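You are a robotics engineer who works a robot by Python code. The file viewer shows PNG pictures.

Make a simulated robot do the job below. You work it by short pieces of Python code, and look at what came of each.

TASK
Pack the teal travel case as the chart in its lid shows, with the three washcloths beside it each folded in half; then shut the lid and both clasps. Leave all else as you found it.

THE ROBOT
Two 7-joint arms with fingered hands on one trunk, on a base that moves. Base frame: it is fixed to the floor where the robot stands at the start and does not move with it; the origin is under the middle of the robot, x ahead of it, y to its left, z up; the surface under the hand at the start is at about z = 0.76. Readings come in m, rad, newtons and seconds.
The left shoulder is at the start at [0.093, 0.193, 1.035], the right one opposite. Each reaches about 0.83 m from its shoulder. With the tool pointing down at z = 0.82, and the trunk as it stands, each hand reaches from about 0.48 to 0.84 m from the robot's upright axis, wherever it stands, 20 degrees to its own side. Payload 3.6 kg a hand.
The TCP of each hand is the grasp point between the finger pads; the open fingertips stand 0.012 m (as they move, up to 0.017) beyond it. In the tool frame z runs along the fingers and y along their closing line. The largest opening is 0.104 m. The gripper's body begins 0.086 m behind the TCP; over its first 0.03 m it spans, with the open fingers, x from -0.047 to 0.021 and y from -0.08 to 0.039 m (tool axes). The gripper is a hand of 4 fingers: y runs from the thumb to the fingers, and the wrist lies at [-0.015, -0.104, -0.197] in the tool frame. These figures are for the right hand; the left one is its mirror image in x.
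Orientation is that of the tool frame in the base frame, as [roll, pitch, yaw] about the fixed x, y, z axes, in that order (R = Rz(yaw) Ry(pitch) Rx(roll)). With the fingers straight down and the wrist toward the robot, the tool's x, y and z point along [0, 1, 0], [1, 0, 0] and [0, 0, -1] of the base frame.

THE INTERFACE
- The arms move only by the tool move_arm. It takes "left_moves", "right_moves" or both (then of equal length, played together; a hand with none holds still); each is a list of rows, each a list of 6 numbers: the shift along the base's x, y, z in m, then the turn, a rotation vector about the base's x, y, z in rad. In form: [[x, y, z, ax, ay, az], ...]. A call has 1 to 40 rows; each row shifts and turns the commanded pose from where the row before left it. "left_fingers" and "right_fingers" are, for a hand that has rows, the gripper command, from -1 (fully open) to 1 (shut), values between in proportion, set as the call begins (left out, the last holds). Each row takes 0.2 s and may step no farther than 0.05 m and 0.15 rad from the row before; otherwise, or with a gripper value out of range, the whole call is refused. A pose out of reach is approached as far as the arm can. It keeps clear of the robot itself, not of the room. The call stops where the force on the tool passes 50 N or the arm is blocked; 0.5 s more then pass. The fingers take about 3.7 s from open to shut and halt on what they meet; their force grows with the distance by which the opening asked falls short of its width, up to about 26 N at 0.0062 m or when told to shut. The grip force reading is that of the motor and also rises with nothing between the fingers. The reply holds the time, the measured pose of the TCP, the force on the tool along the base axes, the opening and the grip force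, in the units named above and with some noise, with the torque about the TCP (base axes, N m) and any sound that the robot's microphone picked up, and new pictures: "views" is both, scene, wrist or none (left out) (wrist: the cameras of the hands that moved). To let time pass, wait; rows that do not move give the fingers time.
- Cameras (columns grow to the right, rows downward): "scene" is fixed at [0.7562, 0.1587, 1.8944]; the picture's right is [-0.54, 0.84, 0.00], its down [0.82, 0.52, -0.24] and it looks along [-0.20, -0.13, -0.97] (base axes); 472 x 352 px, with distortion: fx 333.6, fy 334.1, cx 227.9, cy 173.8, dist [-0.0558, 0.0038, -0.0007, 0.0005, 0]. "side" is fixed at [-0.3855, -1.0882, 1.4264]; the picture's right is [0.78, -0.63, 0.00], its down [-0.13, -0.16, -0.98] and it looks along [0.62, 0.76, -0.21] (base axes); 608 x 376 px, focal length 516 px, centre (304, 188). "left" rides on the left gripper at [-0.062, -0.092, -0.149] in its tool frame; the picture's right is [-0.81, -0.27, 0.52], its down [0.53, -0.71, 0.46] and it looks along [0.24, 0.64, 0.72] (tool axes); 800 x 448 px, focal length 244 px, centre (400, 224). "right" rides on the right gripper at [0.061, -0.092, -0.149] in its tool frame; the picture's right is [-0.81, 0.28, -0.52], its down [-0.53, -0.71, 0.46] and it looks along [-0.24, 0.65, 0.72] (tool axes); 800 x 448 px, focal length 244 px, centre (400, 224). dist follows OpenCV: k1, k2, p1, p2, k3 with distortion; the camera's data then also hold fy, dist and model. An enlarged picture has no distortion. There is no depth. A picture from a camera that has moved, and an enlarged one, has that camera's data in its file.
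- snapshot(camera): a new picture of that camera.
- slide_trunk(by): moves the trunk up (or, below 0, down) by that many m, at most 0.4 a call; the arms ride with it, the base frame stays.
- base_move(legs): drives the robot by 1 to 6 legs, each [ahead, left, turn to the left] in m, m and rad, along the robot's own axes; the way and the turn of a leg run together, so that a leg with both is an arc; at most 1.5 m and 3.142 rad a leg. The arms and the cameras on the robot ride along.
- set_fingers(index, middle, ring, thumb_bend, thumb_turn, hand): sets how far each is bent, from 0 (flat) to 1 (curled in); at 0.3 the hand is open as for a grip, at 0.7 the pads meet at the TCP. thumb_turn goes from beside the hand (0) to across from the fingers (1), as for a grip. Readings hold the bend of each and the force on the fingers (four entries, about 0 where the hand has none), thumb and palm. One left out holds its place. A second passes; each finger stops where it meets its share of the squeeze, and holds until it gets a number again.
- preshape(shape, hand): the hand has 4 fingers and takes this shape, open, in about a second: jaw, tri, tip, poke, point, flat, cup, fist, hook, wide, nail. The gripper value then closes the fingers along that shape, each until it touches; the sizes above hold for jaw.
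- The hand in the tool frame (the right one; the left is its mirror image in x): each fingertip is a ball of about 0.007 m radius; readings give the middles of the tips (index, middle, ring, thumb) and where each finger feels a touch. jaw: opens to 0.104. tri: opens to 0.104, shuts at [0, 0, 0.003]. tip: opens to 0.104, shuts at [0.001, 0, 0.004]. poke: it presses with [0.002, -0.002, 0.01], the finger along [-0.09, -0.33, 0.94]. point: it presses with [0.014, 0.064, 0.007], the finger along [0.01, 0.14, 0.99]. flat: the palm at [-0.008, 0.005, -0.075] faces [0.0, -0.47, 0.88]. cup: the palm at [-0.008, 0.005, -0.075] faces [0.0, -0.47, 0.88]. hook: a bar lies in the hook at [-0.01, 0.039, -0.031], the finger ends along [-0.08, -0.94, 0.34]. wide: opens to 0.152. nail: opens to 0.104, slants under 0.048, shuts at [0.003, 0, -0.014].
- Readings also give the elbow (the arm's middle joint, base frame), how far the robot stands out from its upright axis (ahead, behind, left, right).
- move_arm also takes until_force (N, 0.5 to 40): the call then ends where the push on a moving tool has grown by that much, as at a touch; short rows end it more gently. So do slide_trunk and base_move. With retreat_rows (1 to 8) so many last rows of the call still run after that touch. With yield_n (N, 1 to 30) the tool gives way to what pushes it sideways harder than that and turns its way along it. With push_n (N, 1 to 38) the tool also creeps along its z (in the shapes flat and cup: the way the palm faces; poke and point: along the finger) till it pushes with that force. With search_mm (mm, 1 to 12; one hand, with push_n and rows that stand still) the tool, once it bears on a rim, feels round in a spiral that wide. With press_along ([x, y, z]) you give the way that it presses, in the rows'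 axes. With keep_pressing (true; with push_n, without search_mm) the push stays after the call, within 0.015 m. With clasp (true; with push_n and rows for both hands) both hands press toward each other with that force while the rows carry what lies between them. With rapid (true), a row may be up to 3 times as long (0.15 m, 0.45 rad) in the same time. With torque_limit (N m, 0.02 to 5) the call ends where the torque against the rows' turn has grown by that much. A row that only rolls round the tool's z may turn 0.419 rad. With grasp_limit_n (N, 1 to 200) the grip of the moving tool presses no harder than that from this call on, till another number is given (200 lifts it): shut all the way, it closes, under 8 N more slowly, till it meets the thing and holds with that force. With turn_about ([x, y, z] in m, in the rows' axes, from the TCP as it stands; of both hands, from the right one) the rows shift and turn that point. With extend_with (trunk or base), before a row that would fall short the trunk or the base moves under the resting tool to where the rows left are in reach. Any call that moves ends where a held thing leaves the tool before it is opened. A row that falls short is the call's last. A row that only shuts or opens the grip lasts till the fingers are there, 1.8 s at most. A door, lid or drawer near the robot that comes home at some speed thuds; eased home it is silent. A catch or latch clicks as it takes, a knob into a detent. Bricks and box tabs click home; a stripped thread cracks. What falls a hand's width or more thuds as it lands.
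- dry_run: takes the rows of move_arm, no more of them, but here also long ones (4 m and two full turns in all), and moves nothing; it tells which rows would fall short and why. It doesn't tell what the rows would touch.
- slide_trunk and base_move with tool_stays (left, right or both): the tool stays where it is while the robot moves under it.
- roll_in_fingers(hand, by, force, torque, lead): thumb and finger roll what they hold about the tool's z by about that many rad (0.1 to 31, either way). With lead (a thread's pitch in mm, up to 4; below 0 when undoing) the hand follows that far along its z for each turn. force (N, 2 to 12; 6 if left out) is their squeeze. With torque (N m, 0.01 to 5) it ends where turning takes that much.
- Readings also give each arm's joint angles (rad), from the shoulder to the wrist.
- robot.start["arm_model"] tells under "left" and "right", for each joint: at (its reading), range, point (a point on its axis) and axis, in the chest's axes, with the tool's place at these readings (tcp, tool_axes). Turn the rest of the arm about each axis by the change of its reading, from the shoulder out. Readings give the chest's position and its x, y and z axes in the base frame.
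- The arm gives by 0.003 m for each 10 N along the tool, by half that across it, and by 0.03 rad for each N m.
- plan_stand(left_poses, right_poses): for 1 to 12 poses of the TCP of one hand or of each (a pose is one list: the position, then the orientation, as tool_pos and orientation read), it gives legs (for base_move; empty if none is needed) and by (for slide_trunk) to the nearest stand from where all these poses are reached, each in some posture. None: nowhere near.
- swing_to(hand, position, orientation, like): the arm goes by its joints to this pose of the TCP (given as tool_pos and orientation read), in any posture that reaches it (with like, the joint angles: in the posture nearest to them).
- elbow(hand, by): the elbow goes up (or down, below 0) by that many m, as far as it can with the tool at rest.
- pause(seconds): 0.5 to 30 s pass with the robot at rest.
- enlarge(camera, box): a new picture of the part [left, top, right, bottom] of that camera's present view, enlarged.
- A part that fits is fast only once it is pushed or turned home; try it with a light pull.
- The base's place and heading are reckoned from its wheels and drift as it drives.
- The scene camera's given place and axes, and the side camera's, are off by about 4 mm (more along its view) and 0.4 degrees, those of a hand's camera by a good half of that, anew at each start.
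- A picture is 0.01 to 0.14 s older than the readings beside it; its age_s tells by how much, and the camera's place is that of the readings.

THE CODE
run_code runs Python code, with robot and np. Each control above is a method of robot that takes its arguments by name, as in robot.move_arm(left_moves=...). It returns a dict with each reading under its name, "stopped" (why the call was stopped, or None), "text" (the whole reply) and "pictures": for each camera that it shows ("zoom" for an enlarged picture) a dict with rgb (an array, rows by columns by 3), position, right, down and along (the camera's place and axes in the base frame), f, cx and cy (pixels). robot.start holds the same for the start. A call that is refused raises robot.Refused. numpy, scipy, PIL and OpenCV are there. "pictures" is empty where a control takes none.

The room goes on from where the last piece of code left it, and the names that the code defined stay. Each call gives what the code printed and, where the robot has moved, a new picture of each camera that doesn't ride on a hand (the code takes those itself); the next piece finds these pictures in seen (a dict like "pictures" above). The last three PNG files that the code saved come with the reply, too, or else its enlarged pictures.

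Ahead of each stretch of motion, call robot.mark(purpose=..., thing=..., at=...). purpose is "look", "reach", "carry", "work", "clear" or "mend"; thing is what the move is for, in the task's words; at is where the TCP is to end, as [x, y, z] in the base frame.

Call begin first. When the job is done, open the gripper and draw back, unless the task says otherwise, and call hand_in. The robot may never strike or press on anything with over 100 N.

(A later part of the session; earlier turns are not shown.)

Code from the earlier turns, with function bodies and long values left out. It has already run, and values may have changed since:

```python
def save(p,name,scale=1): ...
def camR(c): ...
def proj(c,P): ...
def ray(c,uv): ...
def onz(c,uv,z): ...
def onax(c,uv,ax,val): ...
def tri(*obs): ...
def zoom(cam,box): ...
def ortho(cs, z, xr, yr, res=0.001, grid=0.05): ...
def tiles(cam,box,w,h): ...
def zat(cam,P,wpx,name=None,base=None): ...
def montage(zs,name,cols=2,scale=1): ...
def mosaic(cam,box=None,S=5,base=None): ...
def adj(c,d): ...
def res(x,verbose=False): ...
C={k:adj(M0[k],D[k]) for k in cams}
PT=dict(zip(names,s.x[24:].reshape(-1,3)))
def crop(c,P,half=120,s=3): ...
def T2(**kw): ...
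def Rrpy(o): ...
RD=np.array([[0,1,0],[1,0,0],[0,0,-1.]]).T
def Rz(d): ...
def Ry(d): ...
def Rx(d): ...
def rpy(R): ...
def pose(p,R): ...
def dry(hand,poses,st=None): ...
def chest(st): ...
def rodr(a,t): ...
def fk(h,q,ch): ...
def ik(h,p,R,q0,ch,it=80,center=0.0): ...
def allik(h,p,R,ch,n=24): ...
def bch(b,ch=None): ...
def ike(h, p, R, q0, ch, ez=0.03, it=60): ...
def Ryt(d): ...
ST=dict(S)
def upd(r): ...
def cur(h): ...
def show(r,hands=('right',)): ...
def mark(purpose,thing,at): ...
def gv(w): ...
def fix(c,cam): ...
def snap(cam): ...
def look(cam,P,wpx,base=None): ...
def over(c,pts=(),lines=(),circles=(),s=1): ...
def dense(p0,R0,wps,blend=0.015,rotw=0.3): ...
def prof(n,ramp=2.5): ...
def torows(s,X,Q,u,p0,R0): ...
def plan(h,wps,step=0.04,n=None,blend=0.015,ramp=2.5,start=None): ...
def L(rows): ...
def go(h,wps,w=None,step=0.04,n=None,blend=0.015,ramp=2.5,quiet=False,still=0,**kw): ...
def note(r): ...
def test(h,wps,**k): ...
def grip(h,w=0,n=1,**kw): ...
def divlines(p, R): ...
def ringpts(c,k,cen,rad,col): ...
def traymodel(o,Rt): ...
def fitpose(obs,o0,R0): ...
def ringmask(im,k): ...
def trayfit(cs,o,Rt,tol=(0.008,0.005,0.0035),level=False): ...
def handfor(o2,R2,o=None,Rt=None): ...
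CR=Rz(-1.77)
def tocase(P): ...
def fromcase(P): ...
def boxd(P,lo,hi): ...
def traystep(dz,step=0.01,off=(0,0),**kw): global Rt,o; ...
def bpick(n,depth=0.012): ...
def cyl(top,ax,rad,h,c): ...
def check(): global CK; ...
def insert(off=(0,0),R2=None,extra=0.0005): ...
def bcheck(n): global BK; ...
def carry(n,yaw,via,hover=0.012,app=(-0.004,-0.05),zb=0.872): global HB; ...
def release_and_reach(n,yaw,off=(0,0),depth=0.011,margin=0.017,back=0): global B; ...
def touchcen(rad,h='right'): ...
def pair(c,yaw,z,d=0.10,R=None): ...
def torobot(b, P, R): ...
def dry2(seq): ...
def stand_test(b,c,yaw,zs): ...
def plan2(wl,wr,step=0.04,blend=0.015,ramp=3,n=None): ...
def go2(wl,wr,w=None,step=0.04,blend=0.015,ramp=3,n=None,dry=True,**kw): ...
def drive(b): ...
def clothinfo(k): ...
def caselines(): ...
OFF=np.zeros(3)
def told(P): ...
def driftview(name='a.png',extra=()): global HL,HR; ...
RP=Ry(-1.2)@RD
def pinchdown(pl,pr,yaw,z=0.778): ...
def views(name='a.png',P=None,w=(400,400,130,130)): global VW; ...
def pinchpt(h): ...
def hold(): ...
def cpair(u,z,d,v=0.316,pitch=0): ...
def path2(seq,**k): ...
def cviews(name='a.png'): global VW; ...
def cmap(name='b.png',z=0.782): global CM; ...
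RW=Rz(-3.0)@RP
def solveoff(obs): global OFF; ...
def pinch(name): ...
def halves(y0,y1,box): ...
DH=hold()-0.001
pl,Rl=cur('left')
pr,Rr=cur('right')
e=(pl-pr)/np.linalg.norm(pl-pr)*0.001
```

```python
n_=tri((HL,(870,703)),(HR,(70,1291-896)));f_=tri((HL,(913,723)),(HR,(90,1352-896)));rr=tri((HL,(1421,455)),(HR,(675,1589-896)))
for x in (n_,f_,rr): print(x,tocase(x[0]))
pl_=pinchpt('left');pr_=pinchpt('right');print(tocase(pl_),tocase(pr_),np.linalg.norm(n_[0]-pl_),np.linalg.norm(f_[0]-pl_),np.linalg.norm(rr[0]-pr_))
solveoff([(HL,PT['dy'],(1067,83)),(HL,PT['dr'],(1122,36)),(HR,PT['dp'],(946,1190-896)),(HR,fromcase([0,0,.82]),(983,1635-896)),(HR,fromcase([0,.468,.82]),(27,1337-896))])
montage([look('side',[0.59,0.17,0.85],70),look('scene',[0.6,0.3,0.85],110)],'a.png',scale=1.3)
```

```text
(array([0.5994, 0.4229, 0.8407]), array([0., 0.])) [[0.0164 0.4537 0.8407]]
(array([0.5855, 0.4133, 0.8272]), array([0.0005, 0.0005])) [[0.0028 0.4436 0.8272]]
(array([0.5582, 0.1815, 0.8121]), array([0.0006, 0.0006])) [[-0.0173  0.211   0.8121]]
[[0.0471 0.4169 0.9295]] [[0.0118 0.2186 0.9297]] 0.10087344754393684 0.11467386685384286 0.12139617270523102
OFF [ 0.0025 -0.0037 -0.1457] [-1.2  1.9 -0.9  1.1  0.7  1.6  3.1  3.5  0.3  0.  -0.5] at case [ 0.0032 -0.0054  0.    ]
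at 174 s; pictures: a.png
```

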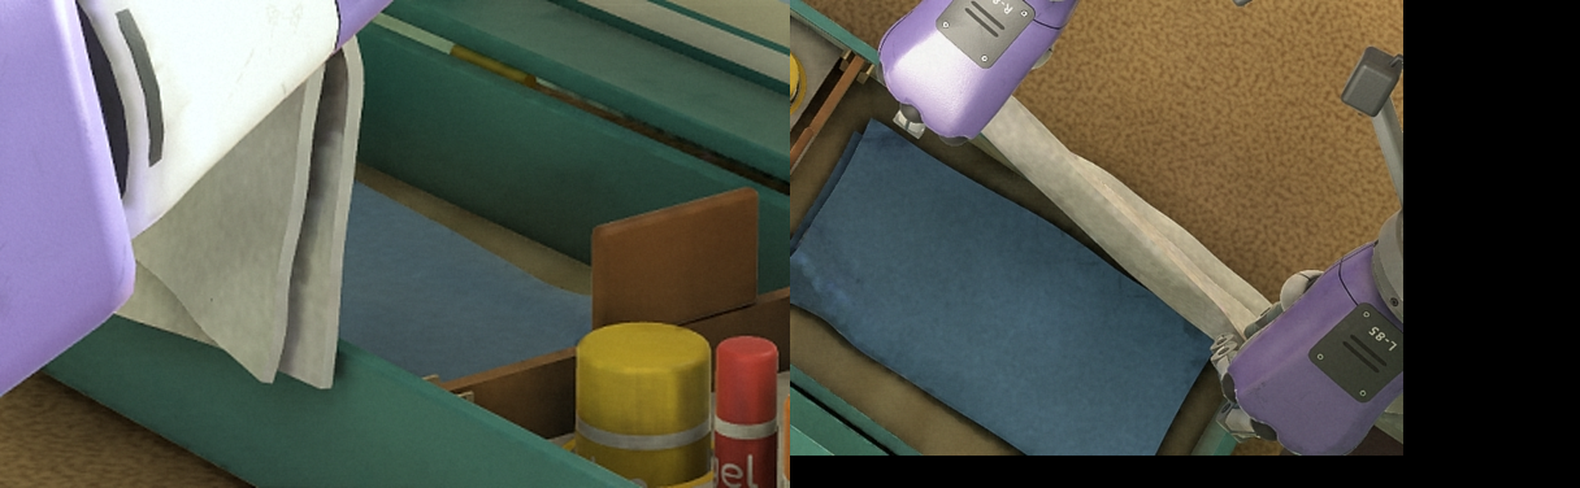

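```python
V2=0.313
r=path2([cpair(0.036,0.925,DH,V2),cpair(0.052,0.897,DH,V2),cpair(0.085,0.864,DH,V2),cpair(0.114,0.836,DH,V2),cpair(0.135,0.812,DH,V2)],step=0.012,ramp=2.5,blend=0.008)
cviews()
```

```text
t 178.6 stopped None
left [0.7203 0.3728 0.8122] rot [-0.  -0.2 -1.9] F [-0.1, -0.5, 0.1] T [0.04, 0.02, 0.02] w 0.0 g 26.1 ff [0.0, 0.0, 0.0, 0.0, 0.1, 0.1] q [-0.572, 2.264, 0.826, 1.328, 1.663, -0.588, 0.419]
right [0.7133 0.1732 0.8129] rot [ 0.1  0.  -2.1] F [-0.2, 0.3, 0.0] T [-0.03, -0.01, -0.02] w 0.0 g 25.7 ff [0.0, 0.0, 0.0, 0.0, 0.1, 0.0] q [2.152, -0.209, -1.62, 0.846, 0.962, -1.251, 1.229]
  > left joints allow a turn about the tool's z of: [1.047, -1.396]
  > right joints allow a turn about the tool's z of: [0.175, -1.222]
elbows [0.346, 0.439, 1.102] [0.446, -0.077, 1.027]
at 179 s; pictures: scene, side, a.png
```

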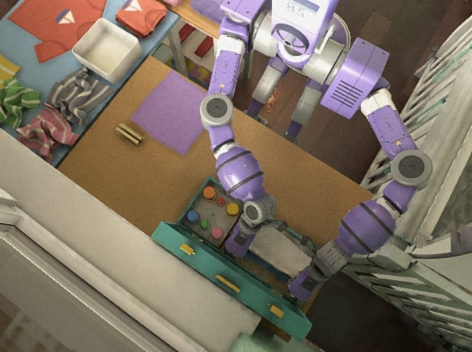

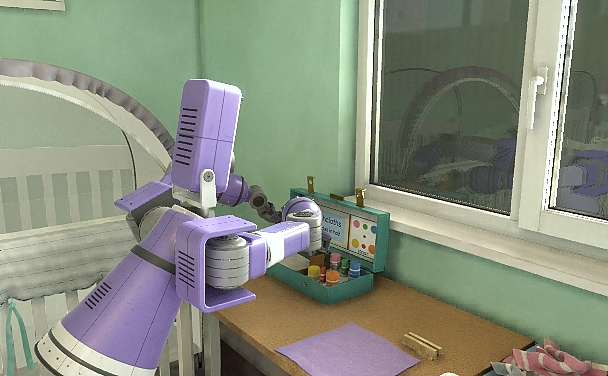

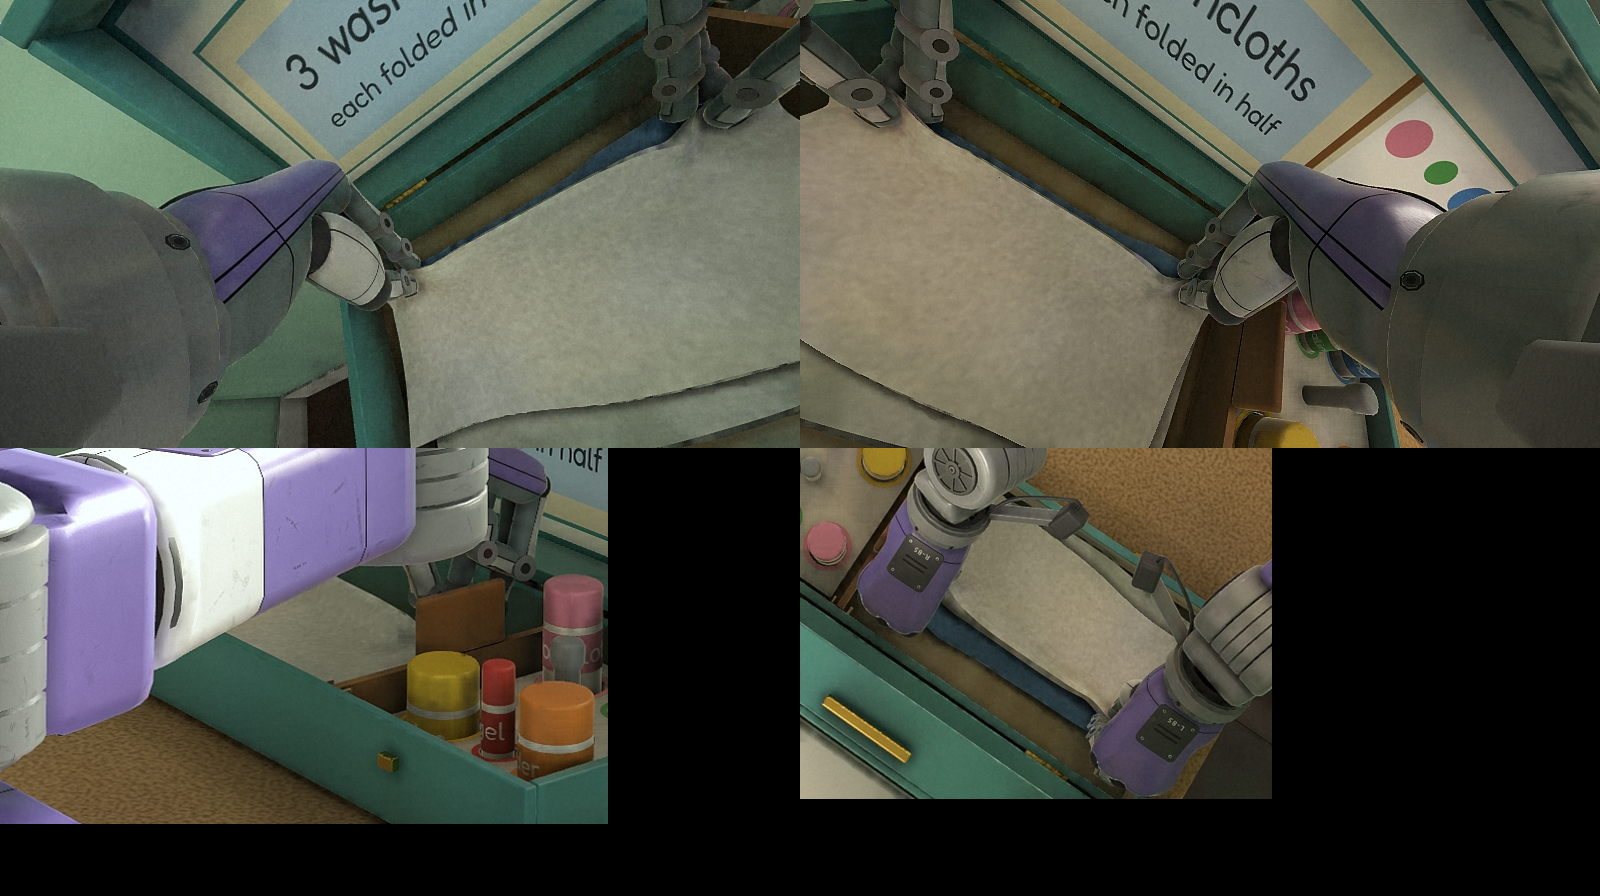

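```python
def casemap(cams_,z,name='a.png',ur=(-0.01,0.2),vr=(0.15,0.48),res=0.0004,cols=1):
    ims=[]
    for c in cams_:
        c2=dict(c);Q=CR.T
        if c.get('cam') in('left','right'):
            Ro=Rz(OFF[2]).T;pos=Ro@(c['position']-[OFF[0],OFF[1],0]);Q=Q@Ro
        else: pos=c['position']
        c2['position']=tocase(pos)[0]
        for k in('right','down','along'): c2[k]=Q@c[k]
        ims.append(ortho(c2,z,ur,vr,res=res,grid=0.02))
    montage(ims,name,cols=cols)
def allcams():
    c=snap('scene');u,v=proj(c,fromcase([0.094,0.316,0.78]))[0]
    return [fix(mosaic('left',None,2),'left'),fix(mosaic('right',None,2),'right'),fix(mosaic('scene',[u-65,v-55,u+65,v+55],6),'scene')]
AC=allcams();casemap(AC,0.785,cols=2)
```

```text
at 179 s; pictures: a.png
```

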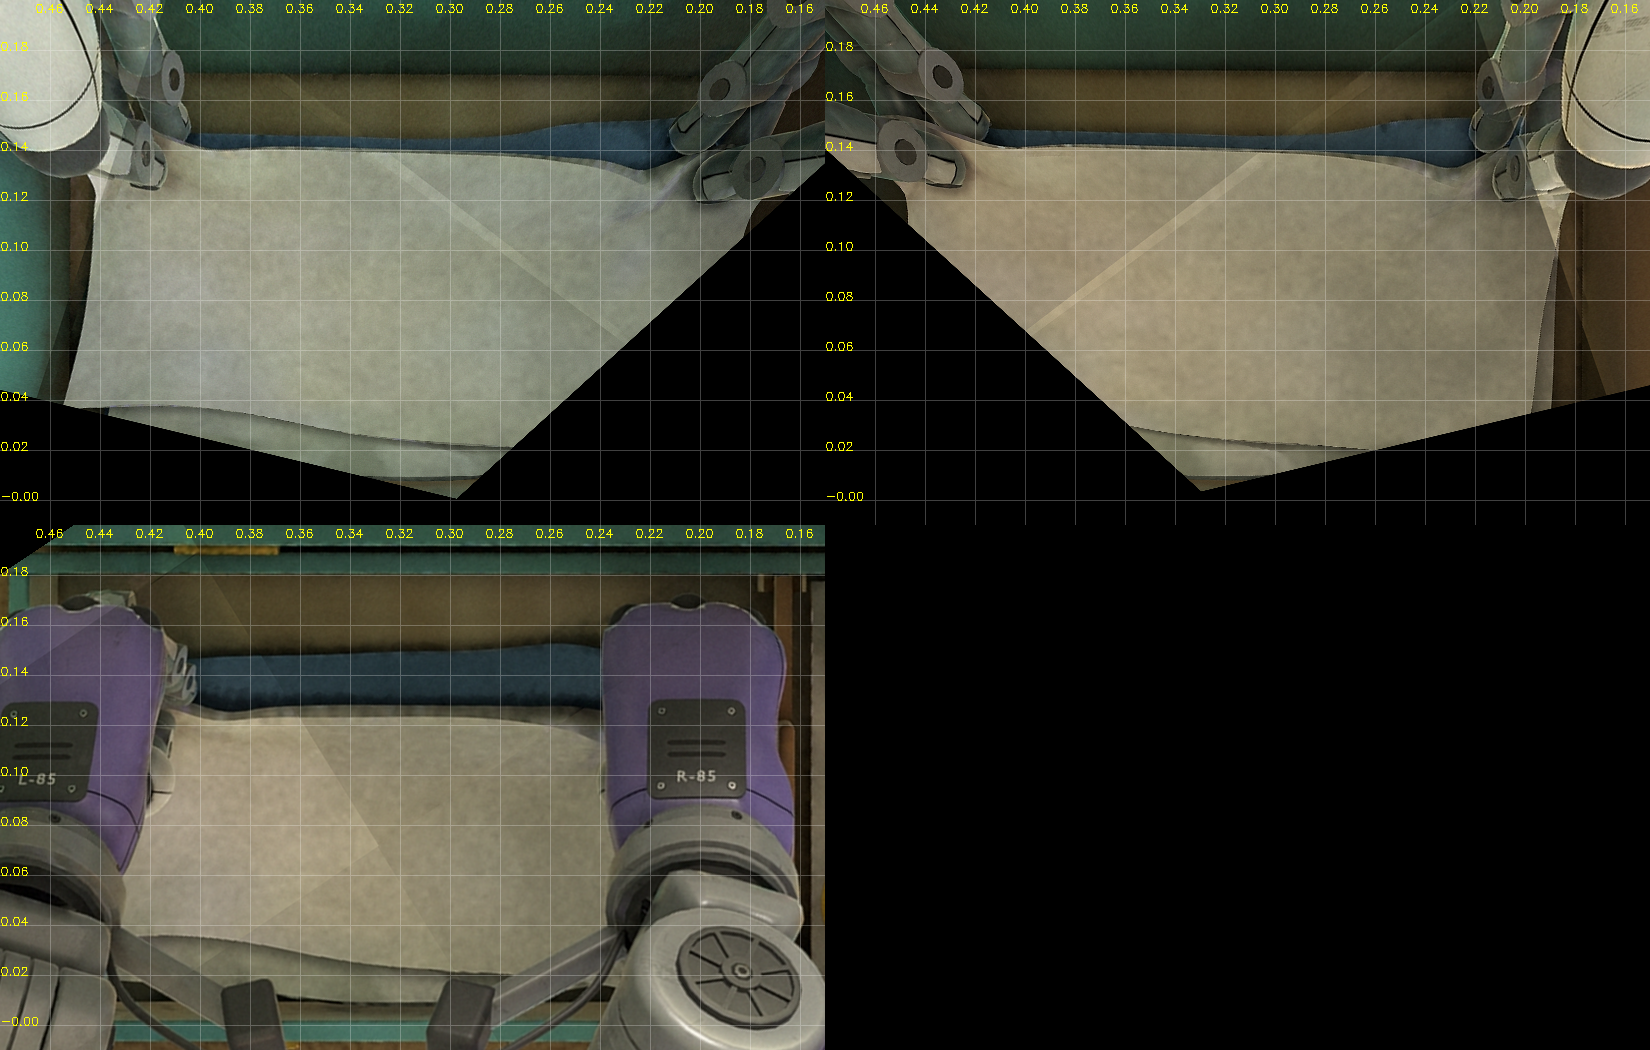

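```python
r=path2([cpair(0.142,0.811,DH,V2)],n=2,ramp=1)
mark('clear','white washcloth',fromcase([0.10,0.316,0.89]))
r=upd(robot.move_arm(left_moves=[[0.]*6],right_moves=[[0.]*6],left_fingers=gv(0.02),right_fingers=gv(0.02)));show(r,('left','right'))
r=path2([cpair(0.141,0.845,DH,V2+0.002),cpair(0.07,0.90,DH,V2+0.004)],step=0.025,ramp=2,blend=0.008)
AC=allcams();casemap(AC,0.787,cols=2);cviews('b.png')
```

```text
t 179.5 stopped None
left [0.7267 0.3732 0.8115] rot [-0.2  0.2 -2. ] F [-0.2, -0.4, 0.0] T [0.0, 0.01, 0.0] w 0.0 g 26.1 ff [0.0, 0.0, 0.0, 0.0, 0.1, 0.1] q [-0.599, 2.285, 0.85, 1.278, 1.712, -0.6, 0.367]
right [0.7201 0.1723 0.8112] rot [ 0.  -0.  -1.6] F [-0.4, 0.4, -0.1] T [-0.01, -0.04, -0.01] w 0.0 g 25.9 ff [0.0, 0.0, 0.1, 0.0, 0.0, 0.1] q [2.145, -0.223, -1.614, 0.796, 0.965, -1.227, 1.19]
  > left joints allow a turn about the tool's z of: [0.873, -1.222]
  > right joints allow a turn about the tool's z of: [0.175, -1.222]
elbows [0.352, 0.435, 1.098] [0.4441, -0.073, 1.025]
t 180.6 stopped None
left [0.7266 0.3729 0.8114] rot [-0.2  0.2 -1.9] F [0.2, -0.1, 0.1] T [0.0, 0.04, 0.0] w 0.0212 g 0.1 ff [0.0, 0.1, 0.0, 0.2, 0.0, 0.1] q [-0.597, 2.285, 0.848, 1.279, 1.709, -0.599, 0.372]
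right [0.7202 0.1722 0.8112] rot [ 0.  -0.1 -1.6] F [-0.6, 0.1, 0.3] T [-0.01, -0.04, 0.01] w 0.0216 g 0.0 ff [0.0, 0.4, 0.0, 0.1, 0.1, 0.1] q [2.147, -0.222, -1.616, 0.799, 0.963, -1.227, 1.192]
t 182.4 stopped None
left [0.6554 0.3795 0.8992] rot [ 0.1 -0.2 -1.9] F [0.3, -0.4, 0.0] T [0.03, 0.06, 0.02] w 0.0212 g 0.1 ff [0.1, 0.0, 0.0, 0.0, 0.0, 0.1] q [-0.229, 2.054, 0.791, 1.635, 1.588, -0.833, 0.476]
right [0.6489 0.1793 0.8992] rot [-0.1 -0.  -2.1] F [-0.1, 0.2, 0.0] T [-0.04, -0.02, -0.02] w 0.0216 g 0.1 ff [0.0, 0.1, 0.1, 0.0, 0.1, 0.0] q [2.32, -0.115, -1.529, 1.21, 1.037, -1.517, 1.381]
  > left joints allow a turn about the tool's z of: [1.571, -1.92]
  > right joints allow a turn about the tool's z of: [0.524, -1.745]
elbows [0.275, 0.479, 1.128] [0.453, -0.105, 1.074]
at 182 s; pictures: scene, side, a.png, b.png
```

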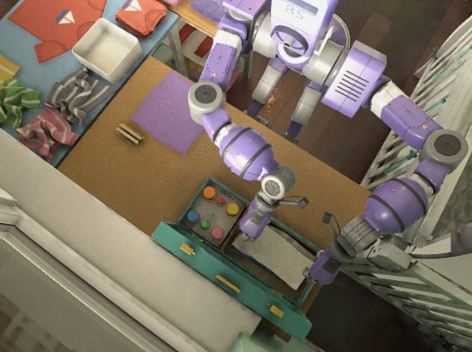

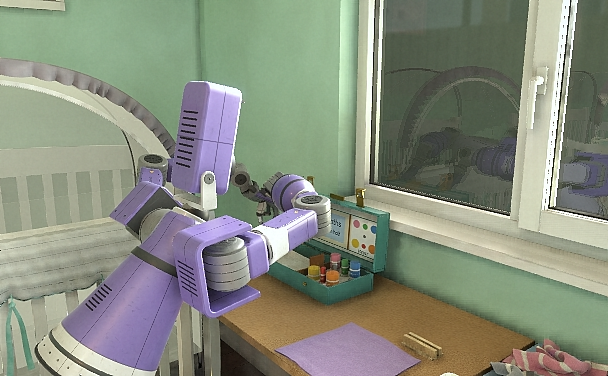

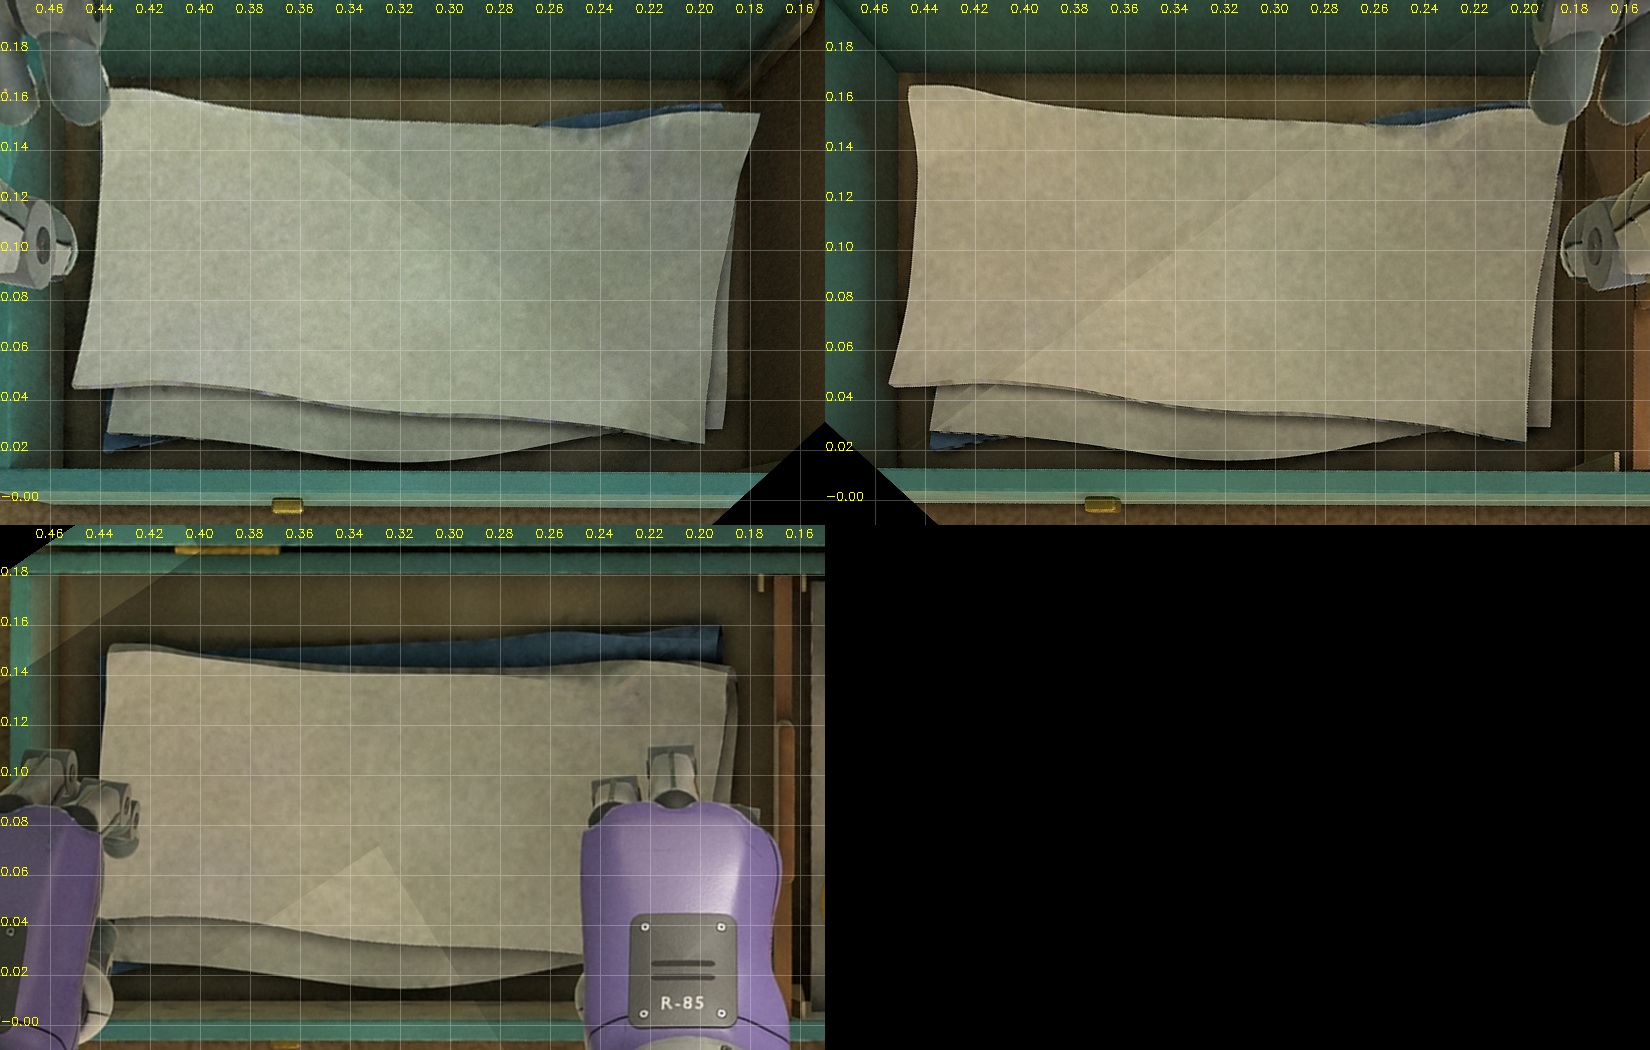

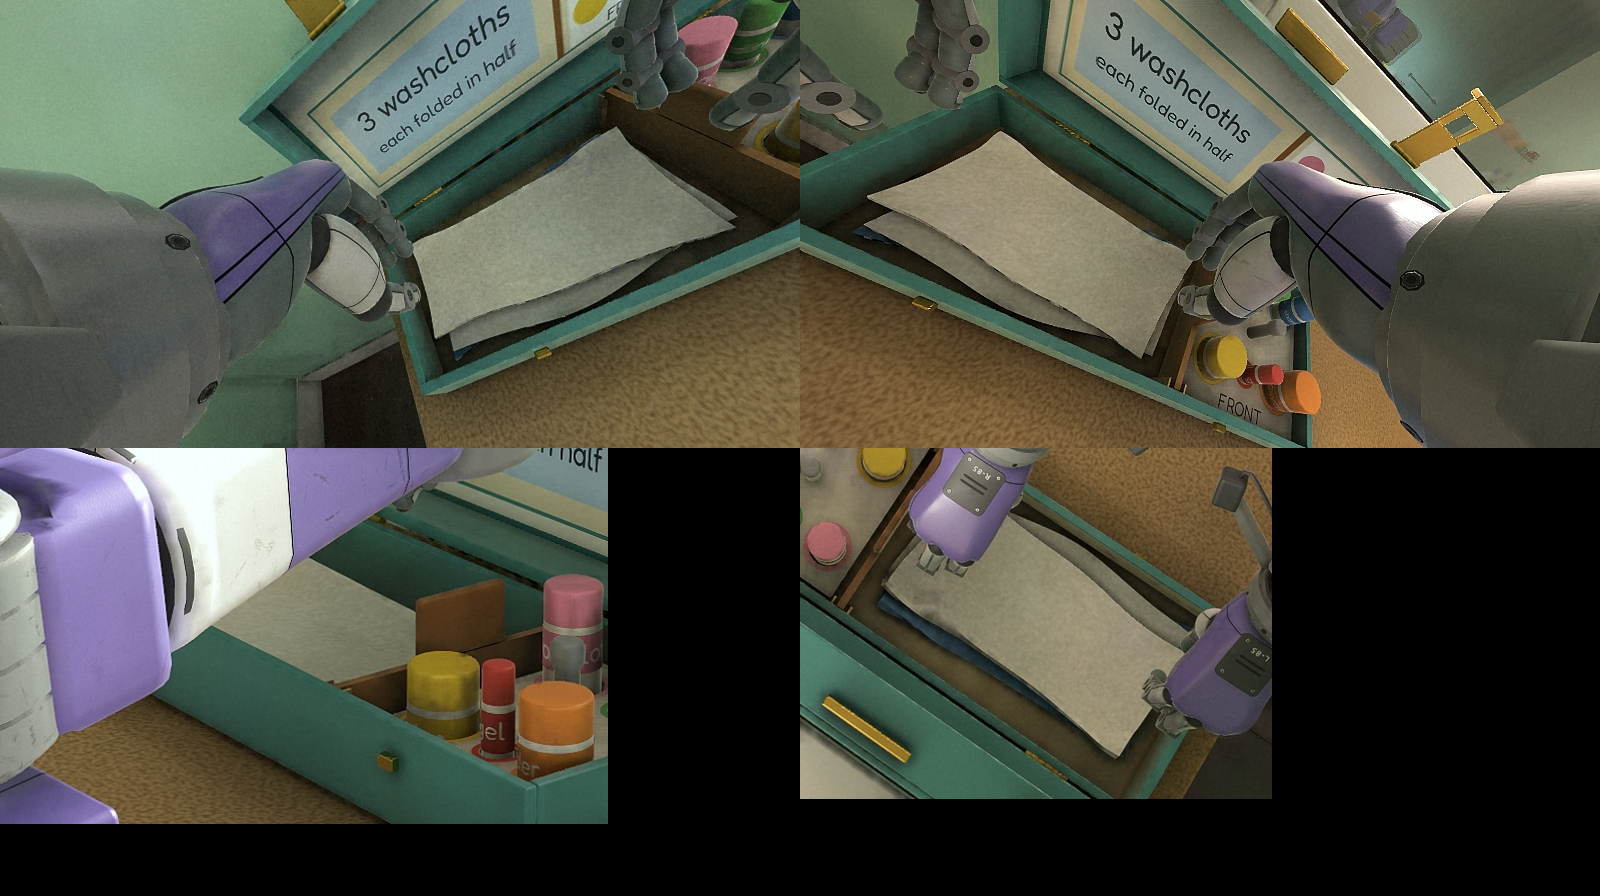

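```python
PL=np.array([0.4245,-0.1728]);PR=np.array([0.4122-0.004,-0.3748])
BS=(-0.085,-0.04,-33)
seq=[[torobot(BS,np.r_[P_,z],Rz(-3)@RP) for P_ in (PL,PR)] for z in (0.85,0.773,0.94)]
t=dry2(seq);print(t)
if 'short' not in t:
    mark('reach','purple washcloth',np.r_[(PL+PR)/2,0.775])
    drive(BS)
    r=go2([(told(np.r_[PL,0.84]),RW)],[(told(np.r_[PR,0.84]),RW)],w=0.05,step=0.025,ramp=2)
    PFR=onz(C['scene'],np.array([335,290])/0.7,0.765)
    driftview(extra=[PT['pFL'],PT['pNL'],PFR])
```

```text
every row is in reach
t 184.5 stopped None
left [ 0.6152 -0.068   0.8994] rot [  0.1  -0.1 -35.4] F [-0.1, 0.1, -0.1] T [-0.02, -0.02, -0.02] w 0.0212 g 0.1 ff [0.1, 0.1, 0.0, 0.0, 0.0, 0.0] q [-0.229, 2.056, 0.791, 1.632, 1.592, -0.836, 0.475]
right [ 0.4992 -0.231   0.899 ] rot [ -0.2   0.1 -35.6] F [0.0, 0.2, -0.1] T [-0.03, -0.01, 0.0] w 0.0216 g 0.1 ff [0.0, 0.1, 0.0, 0.0, 0.0, 0.0] q [2.32, -0.115, -1.527, 1.21, 1.038, -1.517, 1.379]
base [-0.0883, -0.0386, -0.563]
t 187.3 stopped None
left [ 0.4257 -0.1785  0.8404] rot [ 0.1 -1.3 -3.2] F [0.2, -0.2, 0.0] T [0.02, 0.04, 0.01] w 0.0496 g 0.0 ff [0.1, 0.1, 0.1, 0.0, 0.0, 0.1] q [-0.429, 2.454, 0.981, 2.21, 1.119, -1.422, 2.063]
right [ 0.4089 -0.3798  0.8401] rot [ 0.4 -1.3 -3.1] F [-0.1, 0.1, -0.2] T [-0.02, -0.03, 0.0] w 0.0484 g 0.1 ff [0.0, 0.0, 0.1, 0.0, 0.0, 0.1] q [2.171, 0.574, -1.536, 1.721, 1.124, -1.063, 0.742]
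  > left joints allow a turn about the tool's z of: [3.316, -0.698]
  > right joints allow a turn about the tool's z of: [2.443, -1.745]
elbows [0.385, 0.1, 1.148] [0.042, -0.523, 1.029]
at 187 s; pictures: scene, side, a.png
```

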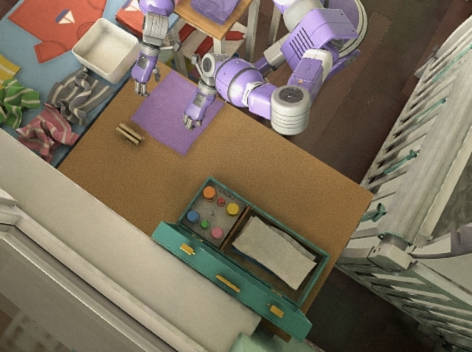

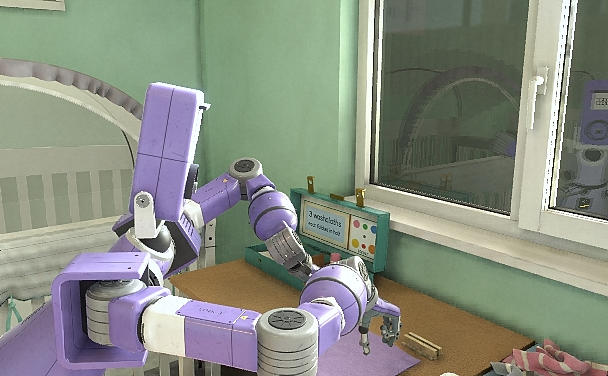

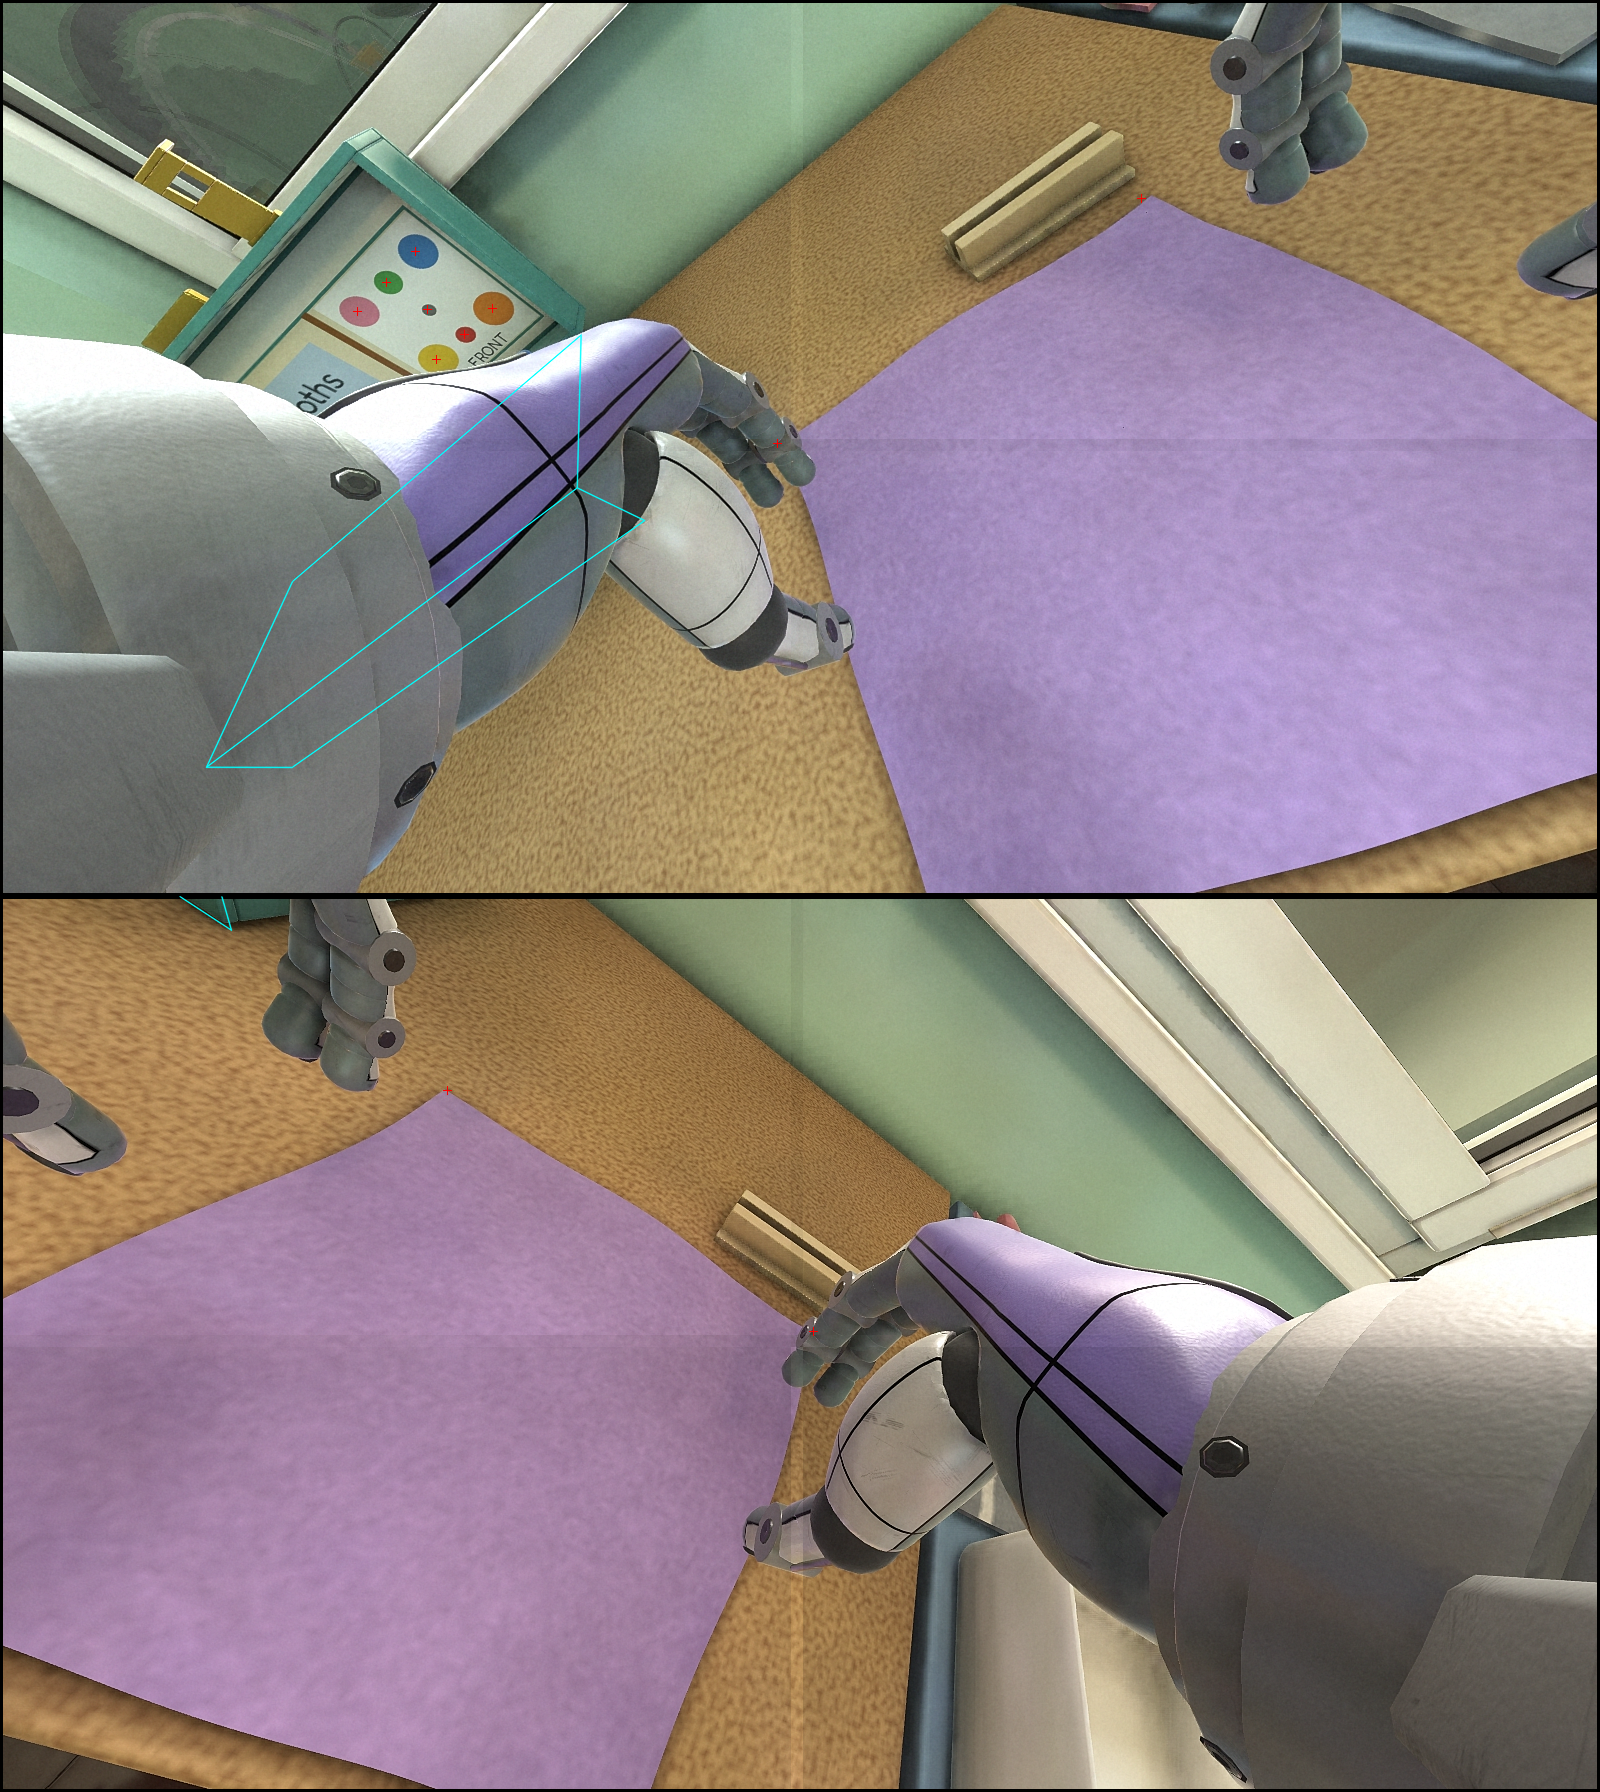

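```python
solveoff([(HL,PFR,(1151,196)),(HR,PT['pFL'],(446,1089-896)),(HL,PT['dp'],(359.5,311)),(HL,PT['db'],(418.5,251.5)),(HL,PT['do'],(493.5,308)),(HR,fromcase([0,0,.76]),(232,922-896))])
pinchdown(PL,PR,-3.0)
pinch('purple washcloth')
halves(-0.43,-0.12,[120,60,240,170])
```

```text
OFF [ 0.0012 -0.0022 -0.4041] [-3.7  3.3  1.1  4.6 -0.8 -0.9 -1.3 -1.2  0.2 -0.4 -0.8 10.3 -1.3] at case [ 0.0032 -0.007   0.    ]
t 188.7 stopped None
left [ 0.424  -0.1783  0.7778] rot [ 0.1 -1.2 -3.2] F [-0.1, -0.4, 0.2] T [0.05, 0.01, 0.02] w 0.0496 g 0.0 ff [0.1, 0.0, 0.0, 0.0, 0.0, 0.0] q [-0.663, 2.44, 1.025, 2.192, 0.92, -1.463, 2.117]
right [ 0.4063 -0.3799  0.7784] rot [-0.2 -1.2 -3.1] F [0.0, 0.0, 0.2] T [-0.01, 0.01, 0.01] w 0.0484 g 0.0 ff [0.0, 0.0, 0.0, 0.1, 0.1, 0.0] q [2.065, 0.571, -1.583, 1.714, 0.988, -0.99, 0.787]
  > left joints allow a turn about the tool's z of: [1.222, -0.698]
  > right joints allow a turn about the tool's z of: [2.443, -1.745]
elbows [0.401, 0.093, 1.09] [0.041, -0.521, 0.997]
t 189.8 stopped None
left [ 0.4241 -0.1783  0.7748] rot [ 0.1 -1.3 -3.2] F [0.0, 0.0, 4.1] T [0.03, 0.03, 0.01] w 0.05 g 0.0 ff [0.0, 0.0, 0.0, 0.0, 0.1, 0.0] q [-0.67, 2.443, 1.019, 2.189, 0.911, -1.461, 2.122]
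right [ 0.4064 -0.3802  0.7748] rot [-0.3 -1.2 -3.1] F [-0.1, 0.1, 3.4] T [-0.02, 0.06, 0.0] w 0.0488 g 0.1 ff [0.0, 0.1, 0.0, 0.0, 0.1, 0.0] q [2.056, 0.569, -1.585, 1.709, 0.979, -0.984, 0.787]
  > left_mean force: [-0.03, -0.23, 1.91]
  > right_mean force: [0.01, 0.1, 1.45]
  > left joints allow a turn about the tool's z of: [1.222, -0.698]
  > right joints allow a turn about the tool's z of: [2.443, -1.745]
left centre of pressure -0.007317073170731708
right centre of pressure -0.01764705882352941
t 192.3 stopped None
left [ 0.4247 -0.1787  0.7765] rot [-0.3 -1.  -3.2] F [0.8, -1.2, 4.3] T [0.02, -0.01, 0.0] w 0.008 g 17.8 ff [0.1, 0.1, 0.0, 0.0, 0.0, 0.1] q [-0.665, 2.436, 1.023, 2.189, 0.915, -1.452, 2.117]
right [ 0.4059 -0.3798  0.7741] rot [-0.3 -1.1 -3.1] F [-0.9, 0.6, 0.9] T [-0.03, 0.0, -0.02] w 0.0116 g 26.1 ff [0.0, 0.0, 0.0, 0.0, 0.0, 0.0] q [2.056, 0.569, -1.585, 1.709, 0.981, -0.984, 0.785]
  > left_mean force: [0.52, -0.75, 4.63]
  > right_mean force: [0.23, 0.41, 3.84]
  > left joints allow a turn about the tool's z of: [1.222, -0.698]
  > right joints allow a turn about the tool's z of: [2.443, -1.745]
[[-0.0082, 0.0131, 0.0041], [0.0075, 0.0051, 0.0056], [0.0252, -0.0073, -0.056], [0.001, -0.0176, 0.0034]] [[0.007, -0.0031, 0.0021], [-0.0086, 0.002, 0.0006], [-0.0255, -0.0065, -0.0557], [0.0004, -0.0191, 0.0016]]
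elbows [0.401, 0.094, 1.09] [0.041, -0.521, 0.995]
[ 0.4205 -0.1782  0.7723] [ 0.3961 -0.3795  0.7724]
at 193 s; pictures: scene, side, a.png
```

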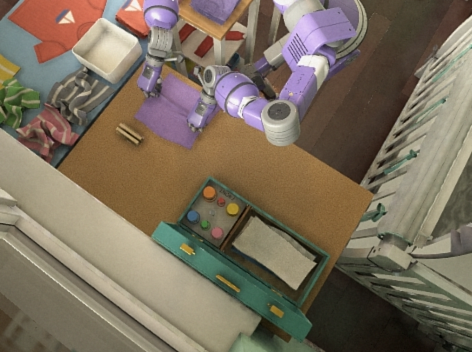

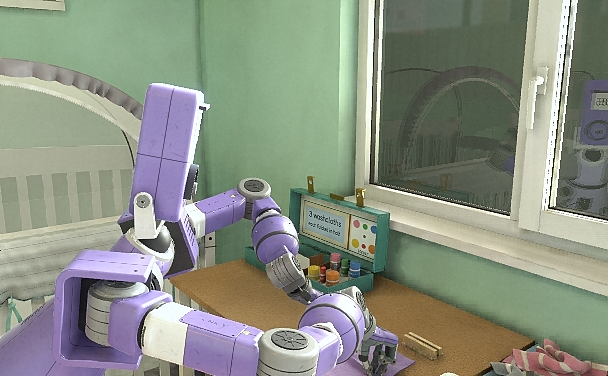

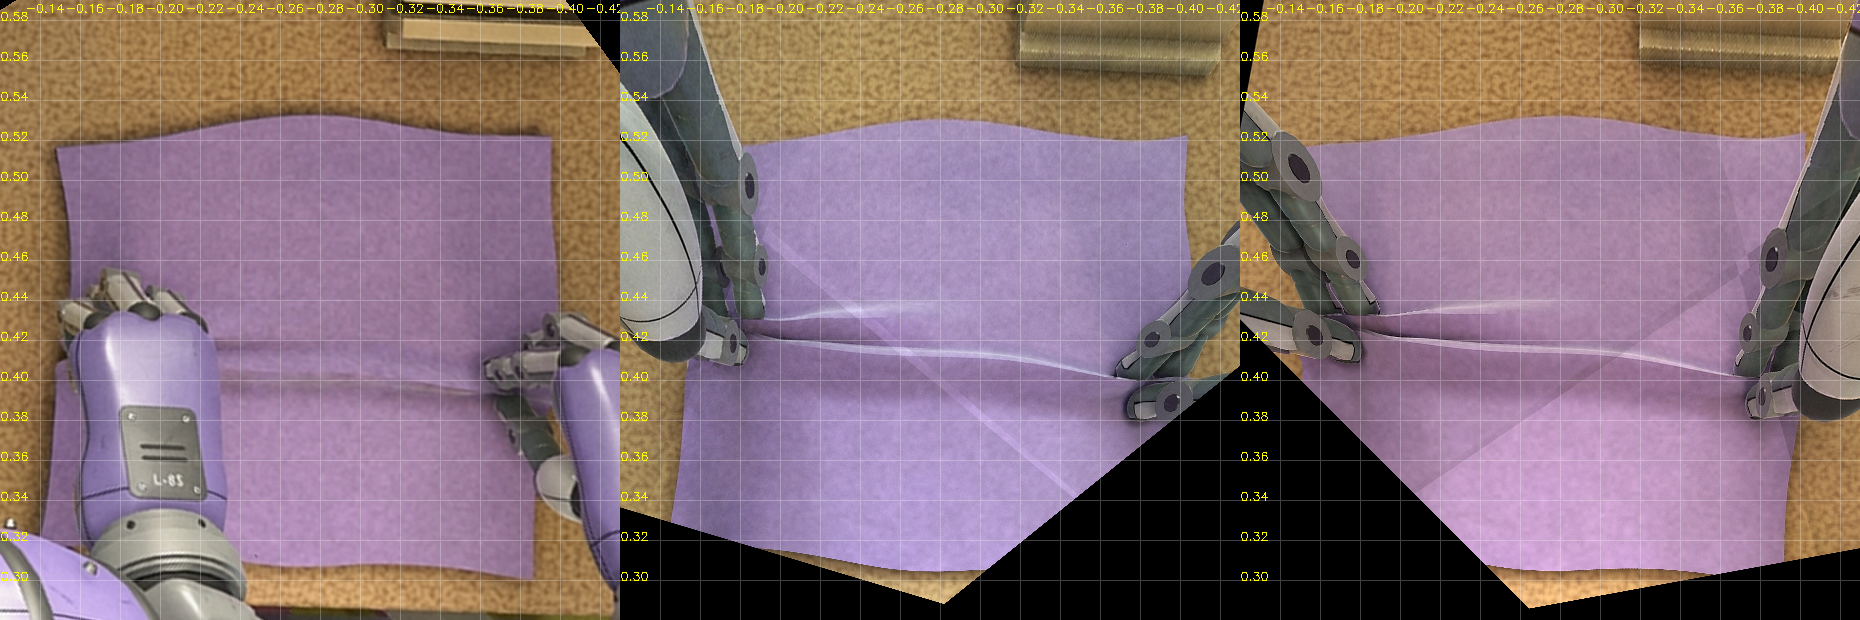

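```python
p,R=cur('right')
mark('mend','purple washcloth',p+[0.002,0,0])
R2=Rz(-3.3)@Ry(-0.5)@RD
r=go('right',[(p+[0.002,0,0.006],R2)],w=0.038,n=3,ramp=1,still=4)
halves(-0.43,-0.12,[120,60,240,170])
montage([look('left',cur('right')[0],200),look('side',cur('right')[0],60)],'b.png')
print(ST['right_fingertips'])
```

```text
t 194.4 stopped None
right [ 0.4092 -0.3797  0.7788] rot [-0.1 -0.4 -3.6] F [-0.2, 0.1, 0.0] T [-0.03, -0.03, 0.0] w 0.0384 g 0.0 ff [0.0, 0.0, 0.0, 0.1, 0.0, 0.2] q [2.065, 0.555, -1.578, 1.689, 1.004, -1.002, 0.778]
  > left_mean force: [0.71, -1.17, 6.76]
  > right_mean force: [-0.24, 0.19, -0.05]
  > right joints allow a turn about the tool's z of: [2.443, -1.745]
[ 0.421  -0.1806  0.7741] [ 0.4087 -0.3797  0.7751]
[[0.0076, 0.0252, 0.0042], [-0.0084, 0.0269, 0.0041], [-0.0248, -0.0067, -0.0542], [0.0003, -0.027, 0.0032]]
at 195 s; pictures: scene, side, a.png, b.png
```

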